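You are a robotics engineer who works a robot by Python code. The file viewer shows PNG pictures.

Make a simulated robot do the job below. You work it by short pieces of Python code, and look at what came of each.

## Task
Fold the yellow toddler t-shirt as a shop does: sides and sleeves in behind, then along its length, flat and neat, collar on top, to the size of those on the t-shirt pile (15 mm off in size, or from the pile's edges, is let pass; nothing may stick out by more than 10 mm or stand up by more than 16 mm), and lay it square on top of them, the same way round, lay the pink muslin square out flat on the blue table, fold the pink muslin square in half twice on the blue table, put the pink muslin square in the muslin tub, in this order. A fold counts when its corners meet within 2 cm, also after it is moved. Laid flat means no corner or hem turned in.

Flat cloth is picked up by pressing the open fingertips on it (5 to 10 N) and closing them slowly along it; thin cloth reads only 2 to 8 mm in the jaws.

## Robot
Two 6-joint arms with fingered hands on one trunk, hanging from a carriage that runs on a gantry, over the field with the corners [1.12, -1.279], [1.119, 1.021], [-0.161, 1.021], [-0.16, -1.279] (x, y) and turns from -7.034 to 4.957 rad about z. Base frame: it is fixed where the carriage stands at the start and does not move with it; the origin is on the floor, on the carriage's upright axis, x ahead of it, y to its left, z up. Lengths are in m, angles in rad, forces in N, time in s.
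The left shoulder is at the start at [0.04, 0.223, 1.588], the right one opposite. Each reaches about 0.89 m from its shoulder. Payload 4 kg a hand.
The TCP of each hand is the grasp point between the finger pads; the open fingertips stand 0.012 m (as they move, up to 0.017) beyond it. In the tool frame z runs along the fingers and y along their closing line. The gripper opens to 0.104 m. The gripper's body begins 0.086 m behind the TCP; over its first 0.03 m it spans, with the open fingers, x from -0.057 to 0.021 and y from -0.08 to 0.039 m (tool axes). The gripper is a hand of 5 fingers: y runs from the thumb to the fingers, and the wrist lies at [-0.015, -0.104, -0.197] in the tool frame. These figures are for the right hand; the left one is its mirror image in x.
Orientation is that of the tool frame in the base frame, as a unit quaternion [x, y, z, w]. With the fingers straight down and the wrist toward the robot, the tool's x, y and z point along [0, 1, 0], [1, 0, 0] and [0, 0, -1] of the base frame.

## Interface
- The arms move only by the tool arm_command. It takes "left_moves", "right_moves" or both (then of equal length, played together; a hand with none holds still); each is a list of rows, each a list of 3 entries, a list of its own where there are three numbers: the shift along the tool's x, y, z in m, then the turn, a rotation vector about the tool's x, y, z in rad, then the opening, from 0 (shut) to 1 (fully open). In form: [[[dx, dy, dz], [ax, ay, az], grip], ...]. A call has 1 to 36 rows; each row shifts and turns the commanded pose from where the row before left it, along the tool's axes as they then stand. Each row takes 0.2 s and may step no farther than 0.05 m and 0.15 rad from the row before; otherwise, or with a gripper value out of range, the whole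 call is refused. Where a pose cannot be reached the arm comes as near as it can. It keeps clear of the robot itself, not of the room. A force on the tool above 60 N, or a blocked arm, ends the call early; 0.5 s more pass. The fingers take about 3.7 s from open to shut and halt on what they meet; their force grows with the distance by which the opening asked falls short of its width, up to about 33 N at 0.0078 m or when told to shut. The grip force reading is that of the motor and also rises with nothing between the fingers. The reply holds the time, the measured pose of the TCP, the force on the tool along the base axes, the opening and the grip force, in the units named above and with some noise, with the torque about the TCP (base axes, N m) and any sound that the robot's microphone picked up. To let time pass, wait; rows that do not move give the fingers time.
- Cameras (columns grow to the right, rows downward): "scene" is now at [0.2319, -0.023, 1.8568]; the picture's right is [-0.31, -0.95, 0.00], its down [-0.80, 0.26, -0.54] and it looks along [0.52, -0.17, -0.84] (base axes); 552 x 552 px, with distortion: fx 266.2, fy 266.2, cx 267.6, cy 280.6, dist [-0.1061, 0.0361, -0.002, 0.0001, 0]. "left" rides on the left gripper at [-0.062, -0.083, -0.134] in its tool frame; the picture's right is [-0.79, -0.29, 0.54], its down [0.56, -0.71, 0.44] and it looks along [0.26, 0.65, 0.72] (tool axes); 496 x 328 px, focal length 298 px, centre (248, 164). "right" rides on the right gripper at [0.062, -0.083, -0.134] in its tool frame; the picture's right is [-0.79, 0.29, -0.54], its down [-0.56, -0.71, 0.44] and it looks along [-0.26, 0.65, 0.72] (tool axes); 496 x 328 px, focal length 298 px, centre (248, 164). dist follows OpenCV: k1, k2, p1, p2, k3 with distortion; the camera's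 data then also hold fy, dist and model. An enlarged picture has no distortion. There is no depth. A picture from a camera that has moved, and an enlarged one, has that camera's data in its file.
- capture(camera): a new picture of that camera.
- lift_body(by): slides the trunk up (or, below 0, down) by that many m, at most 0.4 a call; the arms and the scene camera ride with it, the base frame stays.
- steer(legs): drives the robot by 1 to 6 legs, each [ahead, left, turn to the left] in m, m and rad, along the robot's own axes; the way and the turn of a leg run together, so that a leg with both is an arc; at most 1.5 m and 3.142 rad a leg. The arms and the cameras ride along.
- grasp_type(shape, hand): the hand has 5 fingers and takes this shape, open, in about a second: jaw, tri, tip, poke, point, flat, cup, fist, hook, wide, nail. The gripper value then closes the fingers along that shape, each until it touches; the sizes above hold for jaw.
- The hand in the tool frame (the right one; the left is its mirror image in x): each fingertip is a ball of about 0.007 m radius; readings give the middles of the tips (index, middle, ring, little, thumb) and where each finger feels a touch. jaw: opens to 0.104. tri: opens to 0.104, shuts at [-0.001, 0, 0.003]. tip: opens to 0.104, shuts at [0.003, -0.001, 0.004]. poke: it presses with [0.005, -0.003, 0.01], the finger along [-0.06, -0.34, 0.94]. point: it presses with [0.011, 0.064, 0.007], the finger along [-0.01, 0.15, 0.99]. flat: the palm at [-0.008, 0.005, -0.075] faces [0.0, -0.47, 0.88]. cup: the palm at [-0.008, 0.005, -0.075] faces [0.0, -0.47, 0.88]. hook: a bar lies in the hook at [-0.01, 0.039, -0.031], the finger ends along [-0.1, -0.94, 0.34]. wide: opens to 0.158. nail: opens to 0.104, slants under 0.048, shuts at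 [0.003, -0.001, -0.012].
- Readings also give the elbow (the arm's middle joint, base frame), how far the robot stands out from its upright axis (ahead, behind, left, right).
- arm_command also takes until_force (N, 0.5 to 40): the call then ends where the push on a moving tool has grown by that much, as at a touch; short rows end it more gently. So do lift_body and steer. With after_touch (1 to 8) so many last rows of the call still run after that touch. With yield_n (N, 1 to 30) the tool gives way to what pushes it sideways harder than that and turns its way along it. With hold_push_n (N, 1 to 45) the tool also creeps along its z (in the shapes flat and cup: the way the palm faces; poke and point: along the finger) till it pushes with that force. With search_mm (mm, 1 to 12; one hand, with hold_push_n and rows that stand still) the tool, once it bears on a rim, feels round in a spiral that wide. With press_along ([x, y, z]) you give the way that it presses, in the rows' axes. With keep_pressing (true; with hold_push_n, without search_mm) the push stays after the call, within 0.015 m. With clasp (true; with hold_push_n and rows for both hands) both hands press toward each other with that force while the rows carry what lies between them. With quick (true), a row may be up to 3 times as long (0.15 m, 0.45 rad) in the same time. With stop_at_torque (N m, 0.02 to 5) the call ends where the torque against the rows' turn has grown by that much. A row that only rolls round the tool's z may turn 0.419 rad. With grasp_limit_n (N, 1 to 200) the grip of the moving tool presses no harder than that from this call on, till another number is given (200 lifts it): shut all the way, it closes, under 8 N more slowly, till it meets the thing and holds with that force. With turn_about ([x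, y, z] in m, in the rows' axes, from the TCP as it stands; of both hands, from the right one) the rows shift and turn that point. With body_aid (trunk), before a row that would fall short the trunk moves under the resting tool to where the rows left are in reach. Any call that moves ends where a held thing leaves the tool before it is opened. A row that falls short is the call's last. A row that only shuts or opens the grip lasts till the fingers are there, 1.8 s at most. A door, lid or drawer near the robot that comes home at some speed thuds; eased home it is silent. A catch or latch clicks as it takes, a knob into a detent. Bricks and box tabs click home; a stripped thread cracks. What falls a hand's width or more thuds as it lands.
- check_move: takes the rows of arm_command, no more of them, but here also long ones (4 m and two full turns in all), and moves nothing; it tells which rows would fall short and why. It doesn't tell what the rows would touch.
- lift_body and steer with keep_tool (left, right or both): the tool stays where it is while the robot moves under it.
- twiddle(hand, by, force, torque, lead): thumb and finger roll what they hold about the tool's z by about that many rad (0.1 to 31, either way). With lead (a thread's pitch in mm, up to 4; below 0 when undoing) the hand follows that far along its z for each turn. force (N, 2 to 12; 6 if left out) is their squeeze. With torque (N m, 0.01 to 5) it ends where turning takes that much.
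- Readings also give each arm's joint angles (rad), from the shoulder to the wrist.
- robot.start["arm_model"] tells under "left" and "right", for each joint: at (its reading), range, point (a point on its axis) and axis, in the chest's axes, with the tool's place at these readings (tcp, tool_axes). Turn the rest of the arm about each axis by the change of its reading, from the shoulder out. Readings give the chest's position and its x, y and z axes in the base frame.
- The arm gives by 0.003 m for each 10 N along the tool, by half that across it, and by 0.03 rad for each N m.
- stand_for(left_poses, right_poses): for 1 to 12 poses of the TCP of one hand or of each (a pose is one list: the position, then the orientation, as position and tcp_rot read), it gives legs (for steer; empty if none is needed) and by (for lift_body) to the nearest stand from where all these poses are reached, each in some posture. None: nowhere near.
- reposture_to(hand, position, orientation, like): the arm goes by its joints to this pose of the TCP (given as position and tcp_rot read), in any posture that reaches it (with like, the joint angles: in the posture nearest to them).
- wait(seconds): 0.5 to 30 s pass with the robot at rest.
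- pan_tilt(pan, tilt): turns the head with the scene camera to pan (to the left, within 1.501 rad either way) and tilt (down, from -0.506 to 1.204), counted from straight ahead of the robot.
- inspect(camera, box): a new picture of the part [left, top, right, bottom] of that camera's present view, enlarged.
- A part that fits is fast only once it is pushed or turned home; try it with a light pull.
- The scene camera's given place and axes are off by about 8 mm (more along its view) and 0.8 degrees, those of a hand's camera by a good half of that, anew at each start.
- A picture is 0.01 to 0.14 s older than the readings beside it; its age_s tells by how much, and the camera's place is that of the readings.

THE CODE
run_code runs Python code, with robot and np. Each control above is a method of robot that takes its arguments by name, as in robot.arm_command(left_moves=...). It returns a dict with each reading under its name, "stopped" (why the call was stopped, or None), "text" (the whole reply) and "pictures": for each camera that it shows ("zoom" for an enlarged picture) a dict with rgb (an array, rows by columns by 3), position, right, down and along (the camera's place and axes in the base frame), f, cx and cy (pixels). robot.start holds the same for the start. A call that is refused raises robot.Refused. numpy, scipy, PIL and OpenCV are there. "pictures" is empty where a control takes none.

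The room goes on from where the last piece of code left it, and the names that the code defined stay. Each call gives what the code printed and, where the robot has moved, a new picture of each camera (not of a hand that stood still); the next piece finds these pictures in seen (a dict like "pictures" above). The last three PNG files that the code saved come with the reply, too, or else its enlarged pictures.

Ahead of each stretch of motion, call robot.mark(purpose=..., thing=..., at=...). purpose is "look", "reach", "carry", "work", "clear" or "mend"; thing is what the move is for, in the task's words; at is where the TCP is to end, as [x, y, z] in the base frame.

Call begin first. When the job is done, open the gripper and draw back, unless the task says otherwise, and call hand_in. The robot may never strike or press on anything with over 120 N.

Request:
begin()

```text
The code runs in /workdir/runs/start0.
time_s: 0.0
left_position: [0.5927, 0.425, 1.0932]
left_tcp_rot: [0.706, 0.708, 0.001, 0.001]
left_contact_force: [0.0, 0.0, 0.0]
left_ft_torque: [0.0, 0.0, 0.0]
left_gripper_width: 0.1035
left_grip_force: 0.0
left_shape: jaw
left_fingertips: [[-0.0109, 0.0574, 0.0032], [0.0095, 0.059, 0.0044], [0.0314, 0.0587, -0.0007], [0.0555, 0.0554, -0.018], [0.0001, -0.0587, 0.0021]]
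left_joint angles: [0.372, 0.339, 0.0, 1.271, 0.386, -1.014, -0.115]
left_elbow: [0.186, 0.338, 1.296]
right_position: [0.3743, -0.4247, 1.1794]
right_tcp_rot: [0.706, 0.708, 0.001, 0.0]
right_contact_force: [0.0, 0.0, 0.0]
right_ft_torque: [0.0, 0.0, 0.0]
right_gripper_width: 0.1037
right_grip_force: 0.0
right_shape: jaw
right_fingertips: [[0.011, 0.058, 0.0026], [-0.0095, 0.0593, 0.0039], [-0.0305, 0.0591, 0.0001], [-0.0553, 0.0558, -0.0179], [-0.0012, -0.0595, 0.0025]]
right_joint angles: [-0.735, 1.279, 0.0, 2.175, 0.291, -0.677, 1.045]
right_elbow: [-0.004, -0.553, 1.494]
trunk travel left (down, up): [-0.761, 0.039]
robot x, y, heading: [-0.0015, -0.0007, 0.0]
stands out: [0.67, 0.09, 0.49, 0.63]
chest position: [0.0, -0.0, 1.5877]
chest axes: [[1.0, 0.0, 0.0], [0.0, 1.0, 0.0], [0.0, 0.0, 1.0]]
head pan, tilt: [-0.311, 0.998]
at 0 s; pictures: scene, right, left
```

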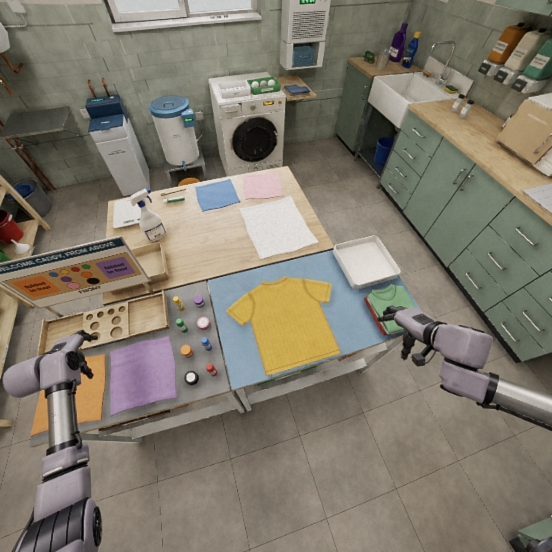

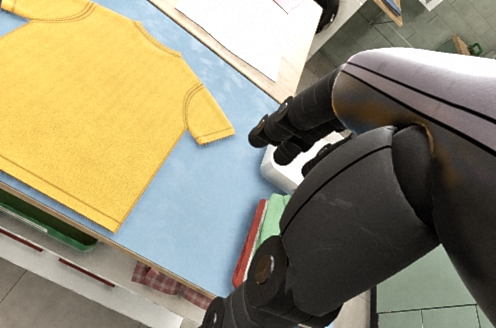

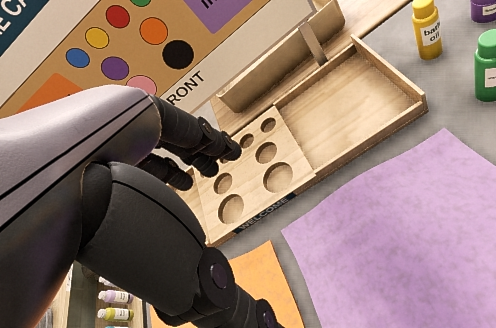

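```python
print(robot.start.keys())
for k,v in robot.start['pictures'].items():
    print(k,{a:b for a,b in v.items() if a!='rgb'})
print(robot.start['arm_model'])
r=robot.inspect(camera='scene',box=[200,220,430,400])
print(r['text'])
print({a:b for a,b in r['pictures']['zoom'].items() if a!='rgb'})
r2=robot.inspect(camera='scene',box=[180,150,350,290])
r3=robot.inspect(camera='scene',box=[330,230,430,350])
```

```text
dict_keys(['stopped', 'text', 'time_s', 'left_position', 'left_tcp_rot', 'left_contact_force', 'left_ft_torque', 'left_gripper_width', 'left_grip_force', 'left_shape', 'left_fingertips', 'left_joint angles', 'left_elbow', 'right_position', 'right_tcp_rot', 'right_contact_force', 'right_ft_torque', 'right_gripper_width', 'right_grip_force', 'right_shape', 'right_fingertips', 'right_joint angles', 'right_elbow', 'trunk travel left (down, up)', 'robot x, y, heading', 'stands out', 'chest position', 'chest axes', 'head pan, tilt', 'pictures', 'arm_model'])
scene {'position': array([ 0.2319, -0.023 ,  1.8568]), 'right': array([-0.3052, -0.9523,  0.    ]), 'down': array([-0.8003,  0.2565, -0.542 ]), 'along': array([ 0.5162, -0.1654, -0.8404]), 'f': 266.2, 'cx': 267.6, 'cy': 280.6, 'fy': 266.2, 'dist': array([-1.061e-01,  3.610e-02, -2.000e-03,  1.000e-04,  0.000e+00]), 'model': 'radial', 'age_s': 0.025}
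right {'position': array([ 0.2907, -0.3637,  1.3132]), 'right': array([ 0.2887, -0.7888,  0.5426]), 'down': array([-0.7051, -0.5586, -0.4367]), 'along': array([ 0.6476, -0.2565, -0.7176]), 'f': 298.2, 'cx': 248.0, 'cy': 164.0, 'age_s': 0.039}
left {'position': array([0.5102, 0.3634, 1.2271]), 'right': array([-0.2868, -0.7892, -0.5431]), 'down': array([-0.706 ,  0.5574, -0.437 ]), 'along': array([ 0.6475,  0.2581, -0.717 ]), 'f': 298.2, 'cx': 248.0, 'cy': 164.0, 'age_s': 0.05}
{'left': {'at': [0.37106, 0.33929, 0.0, 1.27112, 0.38519, -1.01369, -0.11467], 'range': [[-1.15192, 2.96706], [-0.40143, 2.56563], [0.0, 0.0], [0.03491, 2.51327], [-2.86234, 2.86234], [-2.00713, 2.00713], [-3.00197, 3.00197]], 'point': [[0.04, 0.1524, 0.0], [0.04, 0.223, 0.0], [0.0753, 0.2574, -0.0907], [0.1859, 0.3375, -0.2914], [0.2854, 0.3569, -0.3115], [0.4879, 0.4397, -0.2974], [0.521, 0.4398, -0.3413]], 'axis': [[0.0, -1.0, 0.0], [0.9319, 0.0, 0.3627], [0.0, 0.0, 0.0], [0.1207, -0.943, -0.3102], [-0.9913, -0.0983, -0.0871], [0.0925, -0.9934, 0.0681], [-0.6032, -0.0014, 0.7976]], 'slides': [False, False, False, False, False, False, False], 'tcp': [0.5927, 0.425, -0.4945], 'tool_axes': [[-0.0013, 1.0, 0.0008], [1.0, 0.0013, 0.0017], [0.0017, 0.0008, -1.0]]}, 'right': {'at': [-0.73531, 1.27933, 0.0, 2.17398, 0.29182, -0.67701, 1.04458], 'range': [[-1.15192, 2.96706], [-0.40143, 2.56563], [0.0, 0.0], [0.03491, 2.51327], [-2.86234, 2.86234], [-2.00713, 2.00713], [-3.00197, 3.00197]], 'point': [[0.04, -0.1523, 0.0], [0.04, -0.223, 0.0], [0.0201, -0.3219, -0.022], [-0.0039, -0.5526, -0.0936], [0.0752, -0.5228, -0.1531], [0.2697, -0.4401, -0.2112], [0.3028, -0.44, -0.2551]], 'axis': [[0.0, -1.0, 0.0], [-0.7416, 0.0, 0.6709], [0.0, 0.0, 0.0], [0.6426, -0.2874, 0.7103], [0.7201, 0.5433, -0.4316], [0.6907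, -0.5021, 0.5203], [0.6026, 0.0019, -0.7981]], 'slides': [False, False, False, False, False, False, False], 'tcp': [0.3743, -0.4247, -0.4083], 'tool_axes': [[-0.0012, 1.0, 0.0015], [1.0, 0.0012, 0.001], [0.001, 0.0015, -1.0]]}}
2.29 times; it has an f, cx and cy of its own
{'position': array([ 0.2319, -0.023 ,  1.8568]), 'right': array([-0.3052, -0.9523,  0.    ]), 'down': array([-0.8003,  0.2565, -0.542 ]), 'along': array([ 0.5162, -0.1654, -0.8404]), 'f': 608.4, 'cx': 159.1, 'cy': 202.8, 'age_s': 0.025}
at 0 s; pictures: 002_zoom.png, 003_zoom.png, 004_zoom.png
```

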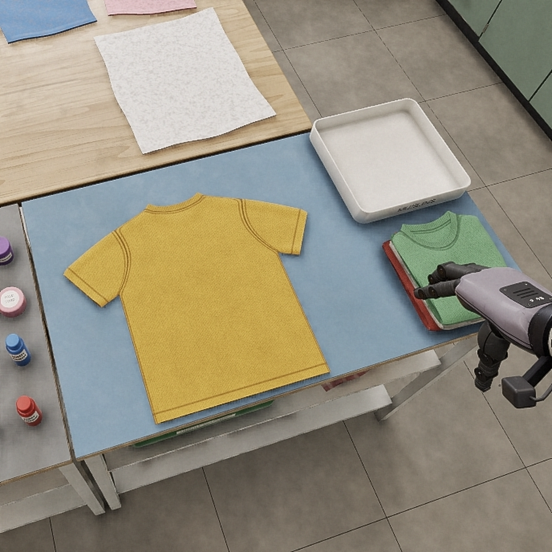

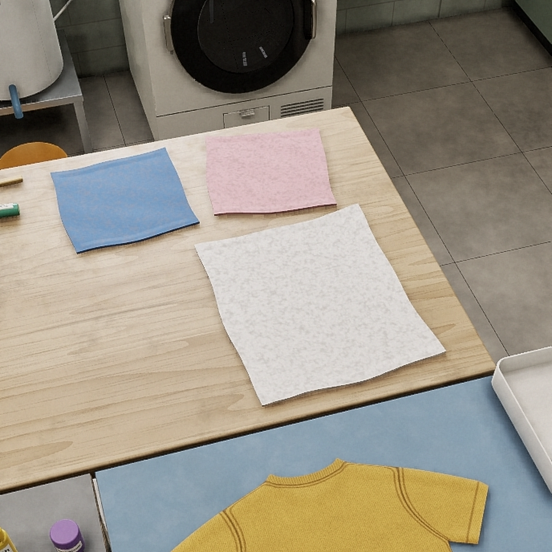

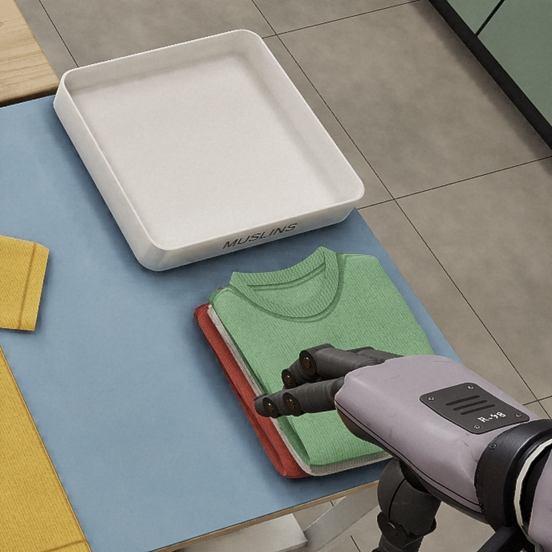

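```python
import cv2, pickle
from PIL import Image
from scipy.spatial.transform import Rotation as Rot
def ray(p,u,v):
    if 'dist' in p and p.get('dist') is not None:
        K=np.array([[p['f'],0,p['cx']],[0,p.get('fy',p['f']),p['cy']],[0,0,1]])
        x,y=cv2.undistortPoints(np.array([[[u,v]]],float),K,np.array(p['dist'],float))[0,0]
    else:
        x,y=(u-p['cx'])/p['f'],(v-p['cy'])/p['f']
    d=x*np.array(p['right'])+y*np.array(p['down'])+np.array(p['along'])
    return np.array(p['position']),d/np.linalg.norm(d)
def onz(p,u,v,z):
    o,d=ray(p,u,v); return o+d*(z-o[2])/d[2]
def proj(p,X):
    X=np.atleast_2d(np.array(X,float))-np.array(p['position'])
    c=np.stack([X@p['right'],X@p['down'],X@p['along']],1)
    x=c[:,0]/c[:,2];y=c[:,1]/c[:,2]
    if p.get('dist') is not None:
        k1,k2,p1,p2,k3=p['dist'];r2=x*x+y*y
        s=1+k1*r2+k2*r2**2+k3*r2**3
        x,y=x*s+2*p1*x*y+p2*(r2+2*x*x),y*s+p1*(r2+2*y*y)+2*p2*x*y
    return np.stack([p['f']*x+p['cx'],p.get('fy',p['f'])*y+p['cy']],1)
def tri(obs):
    A=np.zeros((3,3));b=np.zeros(3);rs=[]
    for p,u,v in obs:
        o,d=ray(p,u,v);M=np.eye(3)-np.outer(d,d);A+=M;b+=M@o;rs.append((o,M))
    X=np.linalg.solve(A,b)
    return X,[np.linalg.norm(M@(X-o)) for o,M in rs]
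def zoom(cam,box):
    return robot.inspect(camera=cam,box=list(box))['pictures']['zoom']
np.set_printoptions(precision=4,suppress=True,linewidth=160)
S0=robot.start['pictures']
zs=zoom('scene',[220,265,350,385])
zp=zoom('scene',[232,160,292,210])
zr=zoom('right',[0,0,260,260])
```

```text
at 0 s; pictures: 005_zoom.png, 006_zoom.png, 007_zoom.png
```

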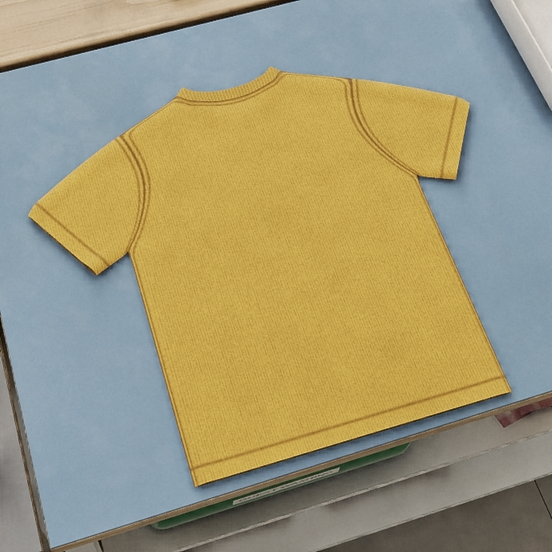

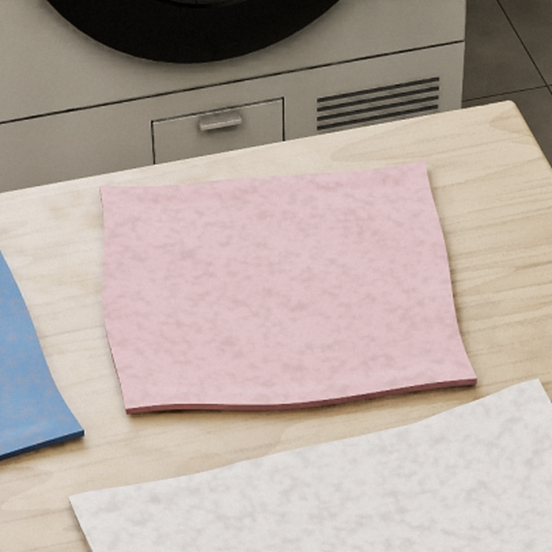

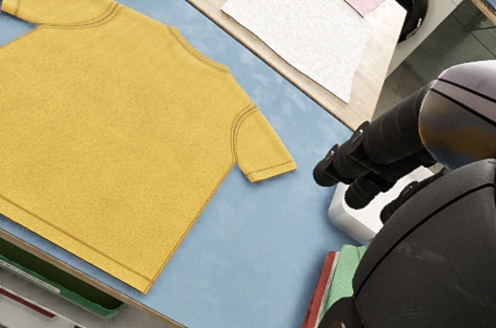

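```python
pairs={'hemR':((511,391),(146,294)),'slRtop':((470,103),(296,168)),'slRbot':((456,179),(251,183)),'pitR':((417,176),(236,165)),'colR':((274,68),(229,69)),'colL':((182,89),(174,26)),'pitL':((129,253),(39,27))}
for k,(a,b) in pairs.items():
    print(k,*tri([(zs,*a),(zr,*b)]))
```

```text
hemR [ 0.4365 -0.3786  0.8824] [np.float64(0.0009457815578555802), np.float64(0.0009457815578554293)]
slRtop [ 0.7144 -0.4638  0.8988] [np.float64(0.0032860197365511996), np.float64(0.003286019736551216)]
slRbot [ 0.6401 -0.4151  0.8946] [np.float64(0.003131573525058046), np.float64(0.003131573525058009)]
pitR [ 0.659  -0.3837  0.8857] [np.float64(0.002699348982669546), np.float64(0.0026993489826694726)]
colR [ 0.8193 -0.2891  0.8911] [np.float64(0.004412306948052977), np.float64(0.0044123069480529725)]
colL [ 0.819  -0.1873  0.8948] [np.float64(0.006756163236770897), np.float64(0.006756163236770895)]
pitL [ 0.6635 -0.0879  0.8853] [np.float64(0.005353865916646249), np.float64(0.005353865916646234)]
at 0 s; pictures: none, as the robot has not moved
```

```python
from PIL import ImageDraw
def topview(p,z,x0,x1,y0,y1,res=0.001,grid=0.05,name=None):
    # rows: x from x1 (top) to x0 ; columns: y from y1 (left) to y0
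    xs=np.arange(x1,x0,-res);ys=np.arange(y1,y0,-res)
    X,Y=np.meshgrid(xs,ys,indexing='ij')
    uv=proj(p,np.stack([X.ravel(),Y.ravel(),np.full(X.size,z)],1)).astype(np.float32)
    im=cv2.remap(np.ascontiguousarray(p['rgb']),uv[:,0].reshape(X.shape),uv[:,1].reshape(X.shape),cv2.INTER_CUBIC)
    if name:
        I=Image.fromarray(im);d=ImageDraw.Draw(I,'RGBA')
        if grid:
            for x in np.arange(np.ceil(x0/grid)*grid,x1,grid):
                r=(x1-x)/res;d.line([(0,r),(I.width,r)],fill=(0,0,0,60));d.text((2,r-10),'%.2f'%x,fill=(255,0,0,255))
            for y in np.arange(np.ceil(y0/grid)*grid,y1,grid):
                c=(y1-y)/res;d.line([(c,0),(c,I.height)],fill=(0,0,0,60));d.text((c+2,2),'%.2f'%y,fill=(255,0,0,255))
        I.save(name)
    return im
zA=zoom('scene',[200,220,430,400])
topview(zA,0.885,0.35,1.0,-0.95,0.15,name='a.png')
for k,uv in dict(hemR=(511,391),hemL=(195,486),slRt=(470,103),slRb=(456,179),pitR=(417,176),colR=(274,68),colL=(182,89),pitL=(129,253),slLt=(28,214),slLb=(98,275),shR=(355,79),shL=(122,137)).items():
    print(k,onz(zs,*uv,0.885))
zq=zoom('scene',[350,270,430,350])
topview(zq,0.915,0.38,0.72,-0.85,-0.48,res=0.0005,name='b.png')
Image.fromarray(zq['rgb']).save('c.png')
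for uv in [(101,186),(427,163),(477,379),(126,410)]: print(onz(zp,*uv,0.89))
```

```text
hemR [ 0.4369 -0.3781  0.885 ]
hemL [ 0.445  -0.0856  0.885 ]
slRt [ 0.7234 -0.4735  0.885 ]
slRb [ 0.6464 -0.4219  0.885 ]
pitR [ 0.6614 -0.3863  0.885 ]
colR [ 0.8267 -0.2945  0.885 ]
colL [ 0.8312 -0.1938  0.885 ]
pitL [ 0.6689 -0.0905  0.885 ]
slLt [ 0.7387 -0.0078  0.885 ]
slLb [ 0.6561 -0.0565  0.885 ]
shR [ 0.7875 -0.371   0.885 ]
shL [ 0.7944 -0.1184  0.885 ]
[ 1.5781 -0.3001  0.89  ]
[ 1.5365 -0.5092  0.89  ]
[ 1.3269 -0.4688  0.89  ]
[ 1.3648 -0.2591  0.89  ]
at 0 s; pictures: a.png, b.png, c.png
```

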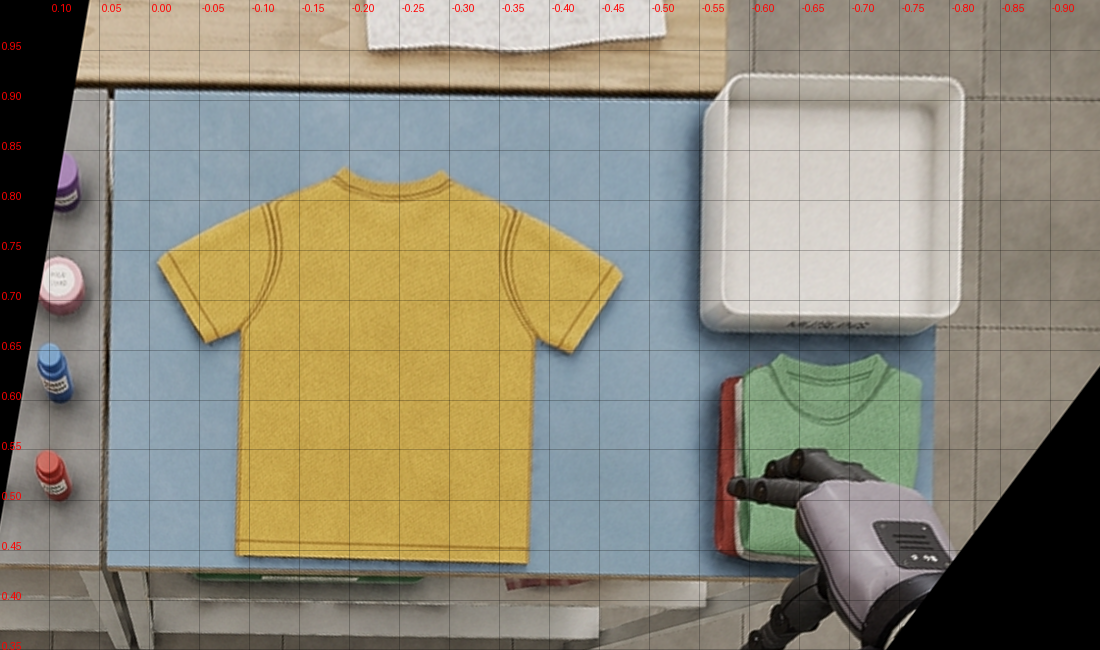

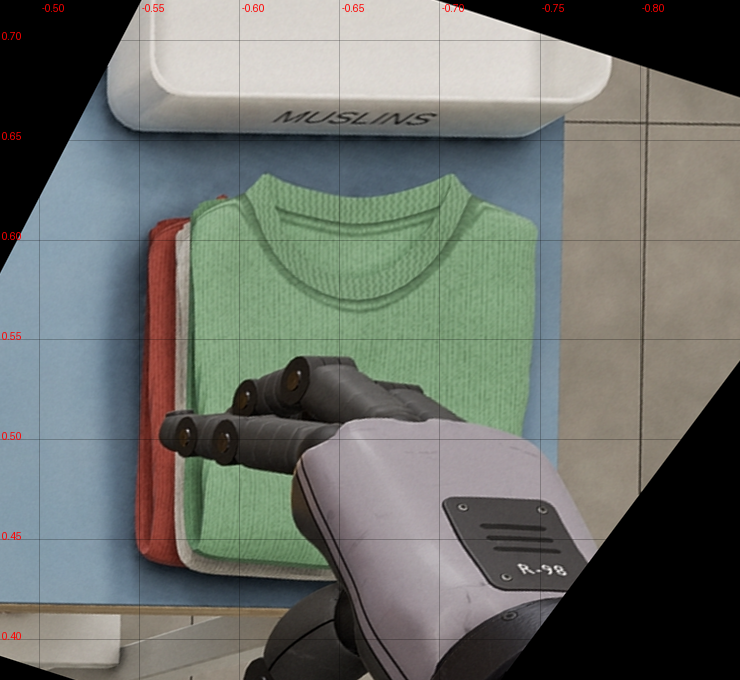

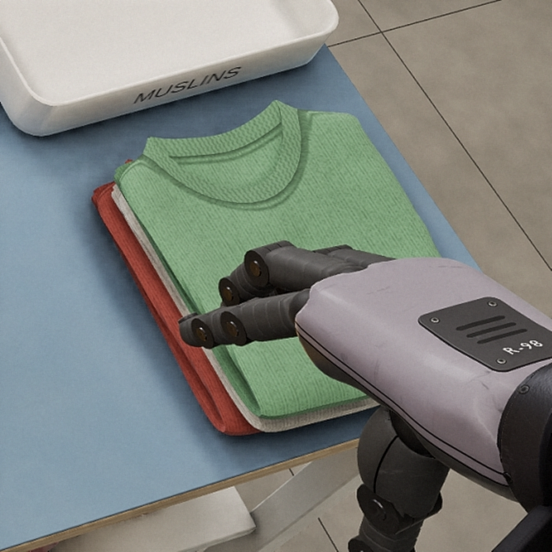

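```python
import time
from scipy.optimize import least_squares
AM=robot.start['arm_model']
def fk(h,q,full=False):
    m=AM[h];R=np.eye(3);t=np.zeros(3);pts=[]
    for i in range(7):
        a=np.array(m['axis'][i]);p=np.array(m['point'][i])
        pts.append(R@p+t)
        if np.linalg.norm(a)<0.1: continue
        Ri=Rot.from_rotvec(a/np.linalg.norm(a)*(q[i]-m['at'][i])).as_matrix()
        t=R@(p-Ri@p)+t;R=R@Ri
    P=R@np.array(m['tcp'])+t;RR=R@np.array(m['tool_axes']).T
    return (P,RR,np.array(pts)) if full else (P,RR)
IDX=[0,1,3,4,5,6]
def Rz(a): return Rot.from_rotvec([0,0,a]).as_matrix()
def Rv(v): return Rot.from_rotvec(v).as_matrix()
def ik(h,P,R,stand,q0):
    x,y,hd,z=stand
    Pc=Rz(-hd)@(np.array(P)-[x,y,z]);Rc=Rz(-hd)@R
    rg=np.array(AM[h]['range'])[IDX]
    def f(v):
        q=np.zeros(7);q[IDX]=v;p,r=fk(h,q)
        return np.r_[p-Pc,0.2*Rot.from_matrix(r@Rc.T).as_rotvec()]
    v0=np.clip(np.array(q0)[IDX],rg[:,0]+1e-3,rg[:,1]-1e-3)
    s=least_squares(f,v0,bounds=(rg[:,0],rg[:,1]),xtol=1e-6,ftol=1e-8,max_nfev=60)
    q=np.zeros(7);q[IDX]=s.x
    return q,np.linalg.norm(s.fun),np.min(np.minimum(s.x-rg[:,0],rg[:,1]-s.x))
R0=np.array([[0,1,0],[1,0,0],[0,0,-1.]]).T
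def ori(yaw,pitch=0,roll=0):
    # yaw: direction of tool y (thumb->fingers) ; pitch>0: fingers point forward along that direction (wrist lower)
    return Rz(yaw)@Rv([0,-pitch,0])@Rv([roll,0,0])@R0
d2r=np.pi/180
qL=robot.start['left_joint angles'];qR=robot.start['right_joint angles']
for stand in [(0.1,-0.24,0,1.45),(0.2,-0.24,0,1.5),(0.2,-0.24,0,1.588),(0.1,-0.24,0,1.55)]:
    print(stand)
    for h,P,yaw,pit in [('left',(0.71,-0.03,0.89),-90,0),('left',(0.71,-0.3,0.9),-90,-30),('right',(0.46,-0.09,0.89),90,0),('right',(0.46,-0.21,0.9),90,30),('left',(0.46,-0.38,0.89),-90,0),('left',(0.46,-0.26,0.9),-90,30)]:
        q,e,m=ik(h,P,ori(yaw*d2r,pit*d2r),stand,qL if h=='left' else qR)
        print(h,P,yaw,pit,q.round(2),round(e,4),round(m,2))
```

```text
(0.1, -0.24, 0, 1.45)
left (0.71, -0.03, 0.89) -90 0 [ 0.92  0.06  0.    0.31  0.7  -1.26 -1.84] 0.0212 0.27
left (0.71, -0.3, 0.9) -90 -30 [ 0.98 -0.4   0.    0.15  0.1  -0.95 -1.3 ] 0.0694 0.0
right (0.46, -0.09, 0.89) 90 0 [-1.15  2.57  0.    2.38  1.37  0.67 -0.5 ] 0.3676 0.0
right (0.46, -0.21, 0.9) 90 30 [-1.15  2.57  0.    2.34  1.36  0.7  -0.46] 0.2634 0.0
left (0.46, -0.38, 0.89) -90 0 [ 0.24 -0.4   0.    1.11  0.58 -1.45 -1.56] 0.0898 0.0
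left (0.46, -0.26, 0.9) -90 30 [-0.01 -0.21  0.    1.55  0.96 -1.56 -1.59] 0.0 0.19
(0.2, -0.24, 0, 1.5)
left (0.71, -0.03, 0.89) -90 0 [ 0.54  0.07  0.    0.82  0.72 -1.43 -1.74] 0.0 0.47
left (0.71, -0.3, 0.9) -90 -30 [ 0.88 -0.4   0.    0.08  0.12 -0.92 -1.32] 0.0623 0.0
right (0.46, -0.09, 0.89) 90 0 [-0.03 -0.4   0.    1.2   0.64 -1.35 -1.76] 0.1019 0.0
right (0.46, -0.21, 0.9) 90 30 [-0.24 -0.24  0.    1.6   0.93 -1.5  -1.77] 0.0 0.16
left (0.46, -0.38, 0.89) -90 0 [-0.06 -0.4   0.    1.25  0.62 -1.37 -1.75] 0.0971 0.0
left (0.46, -0.26, 0.9) -90 30 [-0.24 -0.22  0.    1.61  0.96 -1.5  -1.76] 0.0 0.19
(0.2, -0.24, 0, 1.588)
left (0.71, -0.03, 0.89) -90 0 [ 0.67  0.05  0.    0.31  0.76 -1.05 -2.  ] 0.0285 0.28
left (0.71, -0.3, 0.9) -90 -30 [ 0.71 -0.4   0.    0.14  0.01 -0.7  -1.34] 0.072 0.0
right (0.46, -0.09, 0.89) 90 0 [ 0.5  -0.4   0.    0.03  0.87 -0.68 -2.1 ] 0.0578 0.0
right (0.46, -0.21, 0.9) 90 30 [-0.06 -0.17  0.    1.11  1.06 -1.31 -2.02] 0.0 0.23
left (0.46, -0.38, 0.89) -90 0 [ 0.14 -0.4   0.    0.72  0.59 -0.98 -1.86] 0.0619 0.0
left (0.46, -0.26, 0.9) -90 30 [-0.07 -0.15  0.    1.12  1.07 -1.32 -2.02] 0.0 0.25
(0.1, -0.24, 0, 1.55)
left (0.71, -0.03, 0.89) -90 0 [ 0.79  0.03  0.    0.3   0.71 -1.01 -1.93] 0.0639 0.27
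left (0.71, -0.3, 0.9) -90 -30 [ 0.81 -0.4   0.    0.16 -0.   -0.71 -1.32] 0.0976 0.0
right (0.46, -0.09, 0.89) 90 0 [ 0.67 -0.4   0.    0.03  0.78 -0.76 -1.92] 0.0493 0.0
right (0.46, -0.21, 0.9) 90 30 [-1.15  2.57  0.    2.32  1.41  0.61 -0.5 ] 0.3402 0.0
left (0.46, -0.38, 0.89) -90 0 [ 0.68 -0.4   0.    0.03  0.75 -0.77 -1.88] 0.0457 0.0
left (0.46, -0.26, 0.9) -90 30 [ 0.16 -0.15  0.    1.02  1.07 -1.35 -1.91] 0.0 0.26
at 0 s; pictures: none, as the robot has not moved
```

```python
V0={'zs':zs,'zq':zq,'zp':zp,'zA':zA,'zr':zr}
V0['t1']=zoom('scene',[200,265,292,357]);V0['t2']=zoom('scene',[270,230,362,322]);V0['t3']=zoom('scene',[220,310,312,402]);V0['t4']=zoom('scene',[290,300,382,392]);V0['t5']=zoom('scene',[330,220,422,312]);V0['t6']=zoom('scene',[230,160,330,265])
V0['r1']=zoom('right',[100,20,260,160]);V0['r2']=zoom('right',[40,140,300,328])
qn=[0.3,0.0,0,1.3,0.0,-1.0,0]
for stand in [(0.585,-0.66,np.pi/2,1.5),(0.585,-0.66,np.pi/2,1.45),(0.585,-0.70,np.pi/2,1.40),(0.585,-0.6,np.pi/2,1.5)]:
    print(stand)
    for h,P,yaw,pit in [('right',(0.70,-0.03,0.89),90,0),('right',(0.70,-0.15,1.02),90,15),('right',(0.70,-0.28,0.9),90,30),('left',(0.46,-0.09,0.89),90,0),('left',(0.46,-0.21,0.9),90,30),('right',(0.70,-0.45,0.89),90,0),('right',(0.70,-0.2,0.9),90,-30),('left',(0.46,-0.38,0.89),90,0),('left',(0.46,-0.26,0.9),90,-30)]:
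        q,e,m=ik(h,P,ori(yaw*d2r,pit*d2r),stand,qn)
        print(h,P,yaw,pit,q.round(2),round(e,4),round(m,2))
```

```text
(0.585, -0.66, 1.5707963267948966, 1.5)
right (0.7, -0.03, 0.89) 90 0 [ 0.59 -0.24  0.    0.47 -0.54 -0.48  0.47] 0.0 0.16
right (0.7, -0.15, 1.02) 90 15 [-0.04 -0.4   0.    1.73 -0.24 -0.79 -0.15] 0.0201 0.0
right (0.7, -0.28, 0.9) 90 30 [-0.44 -0.4   0.    1.64  0.42 -0.04 -0.82] 0.0 0.01
left (0.46, -0.09, 0.89) 90 0 [ 0.31 -0.27  0.    0.96 -0.42 -0.65  0.25] 0.0 0.14
left (0.46, -0.21, 0.9) 90 30 [-0.25 -0.32  0.    1.43  0.   -0.   -0.32] 0.0096 0.08
right (0.7, -0.45, 0.89) 90 0 [-0.73 -0.4   0.    1.91  0.07 -0.55 -0.43] 0.0312 0.0
right (0.7, -0.2, 0.9) 90 -30 [ 0.29 -0.31  0.    1.12 -0.32 -1.31  0.14] 0.0 0.09
left (0.46, -0.38, 0.89) 90 0 [-0.54 -0.4   0.    1.82 -0.14 -0.63 -0.25] 0.0195 0.0
left (0.46, -0.26, 0.9) 90 -30 [ 0.09 -0.34  0.    1.37 -0.35 -1.35  0.07] 0.0 0.06
(0.585, -0.66, 1.5707963267948966, 1.45)
right (0.7, -0.03, 0.89) 90 0 [ 0.49 -0.27  0.    0.84 -0.41 -0.72  0.27] 0.0 0.13
right (0.7, -0.15, 1.02) 90 15 [-0.   -0.4   0.    1.88 -0.17 -0.98 -0.2 ] 0.0315 0.0
right (0.7, -0.28, 0.9) 90 30 [-0.51 -0.4   0.    1.85  0.55 -0.19 -0.94] 0.0143 0.0
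left (0.46, -0.09, 0.89) 90 0 [ 0.27 -0.3   0.    1.19 -0.38 -0.83  0.15] 0.0 0.1
left (0.46, -0.21, 0.9) 90 30 [-0.3  -0.39  0.    1.55 -0.48 -0.08  0.09] 0.0001 0.01
right (0.7, -0.45, 0.89) 90 0 [-0.78 -0.4   0.    2.12  0.17 -0.72 -0.5 ] 0.0452 0.0
right (0.7, -0.2, 0.9) 90 -30 [ 0.27 -0.35  0.    1.3  -0.35 -1.46  0.09] 0.0 0.05
left (0.46, -0.38, 0.89) 90 0 [-0.57 -0.4   0.    2.02 -0.03 -0.82 -0.34] 0.0342 0.0
left (0.46, -0.26, 0.9) 90 -30 [ 0.09 -0.39  0.    1.53 -0.39 -1.5   0.01] 0.0 0.01
(0.585, -0.7, 1.5707963267948966, 1.4)
right (0.7, -0.03, 0.89) 90 0 [ 0.62 -0.27  0.    0.8  -0.37 -0.81  0.26] 0.0 0.13
right (0.7, -0.15, 1.02) 90 15 [ 0.16 -0.4   0.    1.85 -0.22 -1.12 -0.16] 0.0299 0.0
right (0.7, -0.28, 0.9) 90 30 [-0.42 -0.4   0.    1.93  0.33 -0.36 -0.7 ] 0.027 0.0
left (0.46, -0.09, 0.89) 90 0 [ 0.39 -0.3   0.    1.18 -0.36 -0.94  0.14] 0.0 0.1
left (0.46, -0.21, 0.9) 90 30 [-0.21 -0.4   0.    1.71 -0.13 -0.32 -0.27] 0.0103 0.0
right (0.7, -0.45, 0.89) 90 0 [-0.68 -0.4   0.    2.25  0.12 -0.96 -0.43] 0.0552 0.0
right (0.7, -0.2, 0.9) 90 -30 [ 0.4  -0.34  0.    1.28 -0.33 -1.57  0.1 ] 0.0 0.06
left (0.46, -0.38, 0.89) 90 0 [-0.45 -0.4   0.    2.12 -0.04 -1.05 -0.31] 0.0419 0.0
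left (0.46, -0.26, 0.9) 90 -30 [ 0.22 -0.39  0.    1.53 -0.38 -1.63  0.02] 0.0 0.02
(0.585, -0.6, 1.5707963267948966, 1.5)
right (0.7, -0.03, 0.89) 90 0 [ 0.31 -0.28  0.    0.94 -0.45 -0.64  0.28] 0.0 0.12
right (0.7, -0.15, 1.02) 90 15 [-0.21 -0.4   0.    1.92 -0.08 -0.82 -0.28] 0.034 0.0
right (0.7, -0.28, 0.9) 90 30 [-0.61 -0.35  0.    1.81  1.05 -0.08 -1.39] 0.0 0.05
left (0.46, -0.09, 0.89) 90 0 [ 0.11 -0.31  0.    1.23 -0.41 -0.71  0.16] 0.0 0.09
left (0.46, -0.21, 0.9) 90 30 [-0.41 -0.38  0.    1.6   0.23 -0.02 -0.61] 0.0 0.03
right (0.7, -0.45, 0.89) 90 0 [-0.89 -0.4   0.    1.97  0.25 -0.45 -0.61] 0.0319 0.0
right (0.7, -0.2, 0.9) 90 -30 [ 0.1  -0.36  0.    1.36 -0.37 -1.35  0.08] 0.0 0.04
left (0.46, -0.38, 0.89) 90 0 [-0.7  -0.4   0.    1.91 -0.   -0.56 -0.38] 0.0246 0.0
left (0.46, -0.26, 0.9) 90 -30 [-0.09 -0.39  0.    1.56 -0.4  -1.35  0.01] 0.0 0.01
at 0 s; pictures: 015_zoom.png, 016_zoom.png, 017_zoom.png
```

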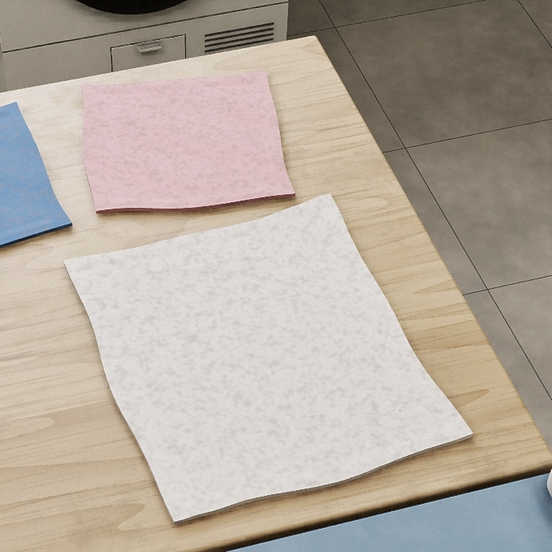

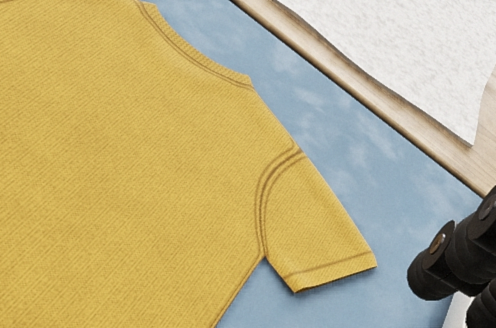

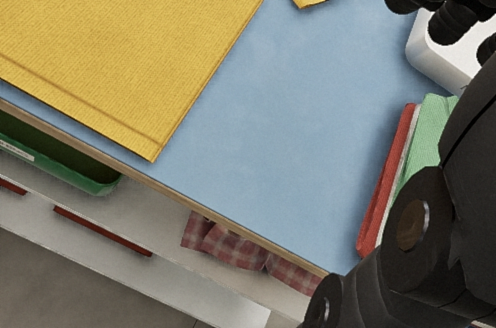

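```python
def score(stand,poses):
    worst=9;out=[]
    for h,P,R in poses:
        q,e,m=ik(h,P,R,stand,qn)
        mm=min(m,abs(q[5])-0.15,q[3]-0.35) if e<1e-3 else -e*10
        worst=min(worst,mm);out.append((h,np.round(P,2),q.round(2),round(mm,2)))
    return worst,out
def farposes(yl,yr):
    return [('right',(0.71,-0.04,0.89),ori(yr*d2r)),('right',(0.71,-0.15,1.0),Rv([20*d2r,0,0])@ori(yr*d2r)),('right',(0.71,-0.31,0.92),Rv([35*d2r,0,0])@ori(yr*d2r)),('left',(0.465,-0.1,0.89),ori(yl*d2r)),('left',(0.465,-0.24,0.92),Rv([35*d2r,0,0])@ori(yl*d2r))]
def nearposes(yl,yr):
    return [('right',(0.70,-0.44,0.89),ori(yr*d2r)),('right',(0.70,-0.32,1.0),Rv([-20*d2r,0,0])@ori(yr*d2r)),('right',(0.70,-0.17,0.92),Rv([-40*d2r,0,0])@ori(yr*d2r)),('left',(0.46,-0.365,0.89),ori(yl*d2r)),('left',(0.46,-0.23,0.92),Rv([-40*d2r,0,0])@ori(yl*d2r))]
res=[]
for x in [0.56,0.59,0.62]:
  for y in [-0.66,-0.7,-0.74]:
    for z in [1.38,1.42,1.46]:
        st=(x,y,np.pi/2,z)
        res.append((round(score(st,farposes(78,115))[0],2),round(score(st,nearposes(70,102))[0],2),st))
for r in res: print(r)
for uv in [(470,300),(420,245),(520,360)]: print(onz(S0['scene'],*uv,0.1))
```

```text
(np.float64(-0.29), np.float64(-0.41), (0.56, -0.66, 1.5707963267948966, 1.38))
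(np.float64(-0.17), np.float64(-0.32), (0.56, -0.66, 1.5707963267948966, 1.42))
(np.float64(-0.05), np.float64(-0.22), (0.56, -0.66, 1.5707963267948966, 1.46))
(np.float64(-0.26), np.float64(-0.36), (0.56, -0.7, 1.5707963267948966, 1.38))
(np.float64(-0.14), np.float64(-0.27), (0.56, -0.7, 1.5707963267948966, 1.42))
(np.float64(-0.02), np.float64(-0.17), (0.56, -0.7, 1.5707963267948966, 1.46))
(np.float64(-0.2), np.float64(-0.3), (0.56, -0.74, 1.5707963267948966, 1.38))
(np.float64(-0.12), np.float64(-0.21), (0.56, -0.74, 1.5707963267948966, 1.42))
(np.float64(-0.19), np.float64(-0.1), (0.56, -0.74, 1.5707963267948966, 1.46))
(np.float64(-0.14), np.float64(-0.5), (0.59, -0.66, 1.5707963267948966, 1.38))
(np.float64(-0.03), np.float64(-0.42), (0.59, -0.66, 1.5707963267948966, 1.42))
(np.float64(0.03), np.float64(-0.35), (0.59, -0.66, 1.5707963267948966, 1.46))
(np.float64(-0.09), np.float64(-0.47), (0.59, -0.7, 1.5707963267948966, 1.38))
(np.float64(0.01), np.float64(-0.39), (0.59, -0.7, 1.5707963267948966, 1.42))
(np.float64(0.07), np.float64(-0.28), (0.59, -0.7, 1.5707963267948966, 1.46))
(np.float64(-0.03), np.float64(-0.44), (0.59, -0.74, 1.5707963267948966, 1.38))
(np.float64(-0.02), np.float64(-0.35), (0.59, -0.74, 1.5707963267948966, 1.42))
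(np.float64(-0.21), np.float64(-0.25), (0.59, -0.74, 1.5707963267948966, 1.46))
(np.float64(-0.28), np.float64(-0.68), (0.62, -0.66, 1.5707963267948966, 1.38))
(np.float64(-0.21), np.float64(-0.61), (0.62, -0.66, 1.5707963267948966, 1.42))
(np.float64(-0.13), np.float64(-0.54), (0.62, -0.66, 1.5707963267948966, 1.46))
(np.float64(-0.22), np.float64(-0.66), (0.62, -0.7, 1.5707963267948966, 1.38))
(np.float64(-0.11), np.float64(-0.57), (0.62, -0.7, 1.5707963267948966, 1.42))
(np.float64(-0.03), np.float64(-0.46), (0.62, -0.7, 1.5707963267948966, 1.46))
(np.float64(-0.19), np.float64(-0.62), (0.62, -0.74, 1.5707963267948966, 1.38))
(np.float64(-0.08), np.float64(-0.53), (0.62, -0.74, 1.5707963267948966, 1.42))
(np.float64(-0.23), np.float64(-0.43), (0.62, -0.74, 1.5707963267948966, 1.46))
[ 0.6461 -1.8349  0.1   ]
[ 1.254  -1.7776  0.1   ]
[ 0.1334 -1.8523  0.1   ]
at 0 s; pictures: none, as the robot has not moved
```

```python
import itertools
def search(posefn,xs,ys,zs_,hds,yls,yrs,top=6):
    res=[]
    for x,y,z,hd in itertools.product(xs,ys,zs_,hds):
        st=(x,y,hd*d2r,z)
        bl=max((score(st,[p for p in posefn(a,90) if p[0]=='left'])[0],a) for a in yls)
        br=max((score(st,[p for p in posefn(90,a) if p[0]=='right'])[0],a) for a in yrs)
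        res.append((round(float(min(bl[0],br[0])),3),(x,y,hd,z),bl[1],br[1]))
    res.sort(reverse=True)
    for r in res[:top]: print(r)
t=time.time()
search(farposes,[0.585,0.6,0.615],[-0.62,-0.66,-0.70],[1.46,1.5],[90],[65,75],[115,122])
print()
search(nearposes,[0.55,0.565,0.58],[-0.7,-0.76,-0.82],[1.46,1.5],[90],[55,65],[105,115])
print(time.time()-t)
```

```text
(0.123, (0.585, -0.66, 90, 1.5), 65, 122)
(0.122, (0.585, -0.7, 90, 1.46), 65, 122)
(0.09, (0.585, -0.62, 90, 1.5), 65, 122)
(0.087, (0.585, -0.66, 90, 1.46), 65, 122)
(0.08, (0.6, -0.7, 90, 1.46), 65, 122)
(0.078, (0.6, -0.66, 90, 1.5), 65, 122)

(0.021, (0.55, -0.7, 90, 1.5), 55, 105)
(0.006, (0.565, -0.7, 90, 1.46), 55, 115)
(0.001, (0.565, -0.7, 90, 1.5), 55, 105)
(-0.034, (0.58, -0.7, 90, 1.5), 55, 115)
(-0.069, (0.55, -0.7, 90, 1.46), 55, 115)
(-0.082, (0.58, -0.7, 90, 1.46), 55, 115)
4.34123420715332
at 0 s; pictures: none, as the robot has not moved
```

```python
for st,yl,yr in [((0.57,-0.70,np.pi/2,1.49),55,115),((0.57,-0.76,np.pi/2,1.47),55,115)]:
    w,o=score(st,nearposes(yl,yr));print(st,w)
    for a in o: print(a)
w,o=score((0.585,-0.68,np.pi/2,1.49),farposes(65,122))
for a in o: print(a)
```

```text
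(0.57, -0.7, 1.5707963267948966, 1.49) -0.007049558152793567
('right', array([ 0.7 , -0.44,  0.89]), array([-0.58, -0.37,  0.  ,  1.97,  0.14, -0.86, -0.79]), np.float64(0.04))
('right', array([ 0.7 , -0.32,  1.  ]), array([-0.02, -0.36,  0.  ,  1.91, -0.09, -1.65, -0.46]), np.float64(0.04))
('right', array([ 0.7 , -0.17,  0.92]), array([ 0.84, -0.15,  0.  ,  0.34,  0.18, -1.26, -0.29]), np.float64(-0.01))
('left', array([ 0.46, -0.36,  0.89]), array([-0.34, -0.33,  0.  ,  1.83,  0.16, -1.01, -0.85]), np.float64(0.07))
('left', array([ 0.46, -0.23,  0.92]), array([ 0.52, -0.18,  0.  ,  0.92,  0.21, -1.55, -0.4 ]), np.float64(0.22))
(0.57, -0.76, 1.5707963267948966, 1.47) -0.2698764908826403
('right', array([ 0.7 , -0.44,  0.89]), array([-0.42, -0.36,  0.  ,  1.94,  0.07, -0.97, -0.7 ]), np.float64(0.04))
('right', array([ 0.7 , -0.32,  1.  ]), array([ 0.16, -0.31,  0.  ,  1.77, -0.05, -1.69, -0.39]), np.float64(0.09))
('right', array([ 0.7 , -0.17,  0.92]), array([ 0.96, -0.15,  0.  ,  0.22,  0.19, -1.16, -0.28]), np.float64(-0.27))
('left', array([ 0.46, -0.36,  0.89]), array([-0.18, -0.31,  0.  ,  1.76,  0.13, -1.08, -0.78]), np.float64(0.09))
('left', array([ 0.46, -0.23,  0.92]), array([ 0.87, -0.15,  0.  ,  0.36,  0.28, -1.34, -0.44]), np.float64(0.01))
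('right', array([ 0.71, -0.04,  0.89]), array([ 0.73, -0.14,  0.  ,  0.44,  0.33, -0.63, -0.71]), np.float64(0.09))
('right', array([ 0.71, -0.15,  1.  ]), array([ 0.01, -0.27,  0.  ,  1.74,  0.19, -0.9 , -0.8 ]), np.float64(0.13))
('right', array([ 0.71, -0.31,  0.92]), array([-0.5 , -0.21,  0.  ,  1.88,  0.92, -0.43, -1.55]), np.float64(0.19))
('left', array([ 0.46, -0.1 ,  0.89]), array([ 0.37, -0.2 ,  0.  ,  1.01,  0.09, -0.8 , -0.46]), np.float64(0.2))
('left', array([ 0.46, -0.24,  0.92]), array([-0.32, -0.24,  0.  ,  1.72,  0.76, -0.35, -1.34]), np.float64(0.16))
at 0 s; pictures: none, as the robot has not moved
```

```python
ST={}
def upd(r,show=True):
    ST.update({k:v for k,v in r.items() if k not in('pictures','text')})
    if show:
        print('t',r.get('time_s'),'stop',r.get('stopped'),'robot',r.get('robot x, y, heading'),'chest z',r.get('chest position',[0,0,0])[2])
        for h in('left','right'):
            if h+'_position' in r: print(' ',h,r[h+'_position'],'F',r[h+'_contact_force'],'w',r[h+'_gripper_width'],'gf',r[h+'_grip_force'],'q',r[h+'_joint angles'])
    return r
upd(robot.start,False)
def stand():
    x,y,hd=ST['robot x, y, heading'];return (x,y,hd,ST['chest position'][2])
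def leg_to(x,y,hd,frm=None):
    x0,y0,h0=frm if frm is not None else ST['robot x, y, heading']
    d=Rz(-h0)[:2,:2]@np.array([x-x0,y-y0]);th=hd-h0
    if abs(th)>1e-4:
        V=np.array([[np.sin(th),-(1-np.cos(th))],[1-np.cos(th),np.sin(th)]])/th
        d=np.linalg.solve(V,d)
    return [float(d[0]),float(d[1]),float(th)]
robot.mark(purpose='reach',thing='yellow toddler t-shirt',at=[0.71,-0.04,0.89])
r=upd(robot.steer(legs=[leg_to(0.585,-0.66,np.pi/2)]));print(r['text'])
r=upd(robot.pan_tilt(pan=0,tilt=1.204))
```

```text
t 5.2 stop None robot [0.5726, -0.6526, 1.56] chest z 1.5877
  left [0.1532, -0.0558, 1.0931] F [0.1, -0.1, 0.3] w 0.1037 gf 0.1 q [0.372, 0.339, 0.0, 1.271, 0.386, -1.014, -0.115]
  right [1.001, -0.2811, 1.1793] F [0.2, -0.2, 0.0] w 0.1037 gf 0.1 q [-0.735, 1.279, 0.0, 2.175, 0.291, -0.677, 1.045]
time_s: 5.2
left_position: [0.1532, -0.0558, 1.0931]
left_tcp_rot: [0.004, 1.0, 0.001, -0.001]
left_contact_force: [0.1, -0.1, 0.3]
left_ft_torque: [-0.02, 0.01, 0.0]
left_gripper_width: 0.1037
left_grip_force: 0.1
left_shape: jaw
left_fingertips: [[-0.0109, 0.0574, 0.0032], [0.0095, 0.059, 0.0044], [0.0314, 0.0587, -0.0007], [0.0555, 0.0554, -0.018], [0.0001, -0.0587, 0.0021]]
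left_joint angles: [0.372, 0.339, 0.0, 1.271, 0.386, -1.014, -0.115]
left_elbow: [0.237, -0.463, 1.296]
right_position: [1.001, -0.2811, 1.1793]
right_tcp_rot: [0.004, 1.0, 0.0, -0.001]
right_contact_force: [0.2, -0.2, 0.0]
right_ft_torque: [0.04, 0.02, 0.01]
right_gripper_width: 0.1037
right_grip_force: 0.1
right_shape: jaw
right_fingertips: [[0.011, 0.058, 0.0026], [-0.0095, 0.0593, 0.0039], [-0.0305, 0.0591, 0.0001], [-0.0553, 0.0558, -0.0179], [-0.0012, -0.0595, 0.0025]]
right_joint angles: [-0.735, 1.279, 0.0, 2.175, 0.291, -0.677, 1.045]
right_elbow: [1.126, -0.66, 1.494]
trunk travel left (down, up): [-0.761, 0.039]
robot x, y, heading: [0.5726, -0.6526, 1.56]
stands out: [0.67, 0.09, 0.49, 0.63]
chest position: [0.5733, -0.6519, 1.5877]
chest axes: [[0.0082, 1.0, 0.0], [-1.0, 0.0082, 0.0], [0.0, 0.0, 1.0]]
head pan, tilt: [-0.311, 0.998]
cut short: leg 1
t 6.4 stop None robot [0.5728, -0.6526, 1.56] chest z 1.5877
  left [0.1534, -0.0558, 1.0932] F [0.0, -0.3, 0.2] w 0.1037 gf 0.1 q [0.372, 0.339, 0.0, 1.271, 0.386, -1.014, -0.115]
  right [1.0012, -0.2811, 1.1794] F [0.2, -0.2, 0.0] w 0.1037 gf 0.1 q [-0.735, 1.279, 0.0, 2.175, 0.291, -0.677, 1.045]
at 6 s; pictures: scene, right, left
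```

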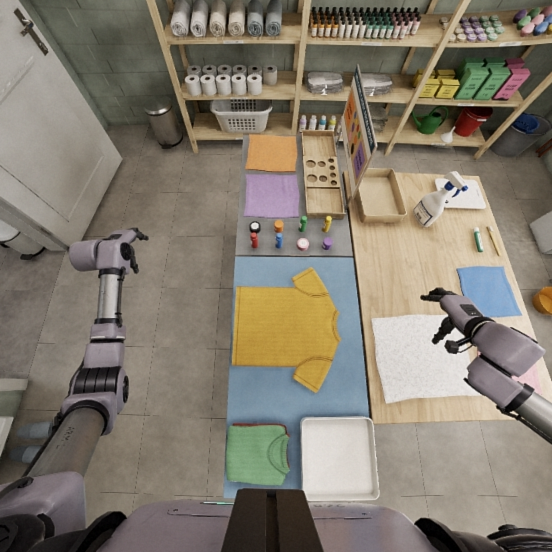

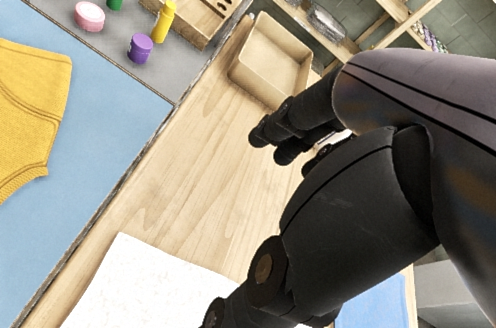

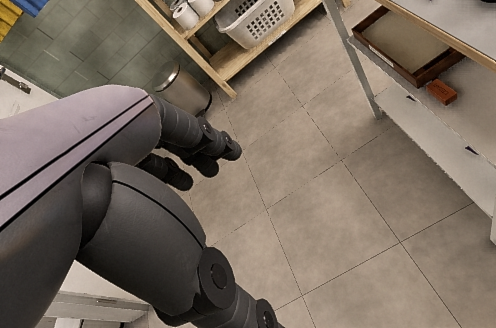

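```python
S1=dict(seen)
V1={}
V1['all']=zoom('scene',[215,255,355,395])
V1['pile']=zoom('scene',[212,408,304,500])
V1['r']=zoom('right',[0,20,280,300])
print({k:v for k,v in S1['scene'].items() if k!='rgb'})
```

```text
{'position': array([ 0.5753, -0.4323,  1.8431]), 'right': array([ 1.    , -0.0083,  0.    ]), 'down': array([-0.0077, -0.9322, -0.3618]), 'along': array([ 0.003 ,  0.3618, -0.9322]), 'f': 266.2, 'cx': 267.6, 'cy': 280.6, 'fy': 266.2, 'dist': array([-0.1061,  0.0361, -0.002 ,  0.0001,  0.    ]), 'model': 'radial', 'age_s': 0.047}
at 6 s; pictures: 021_zoom.png, 022_zoom.png, 023_zoom.png
```

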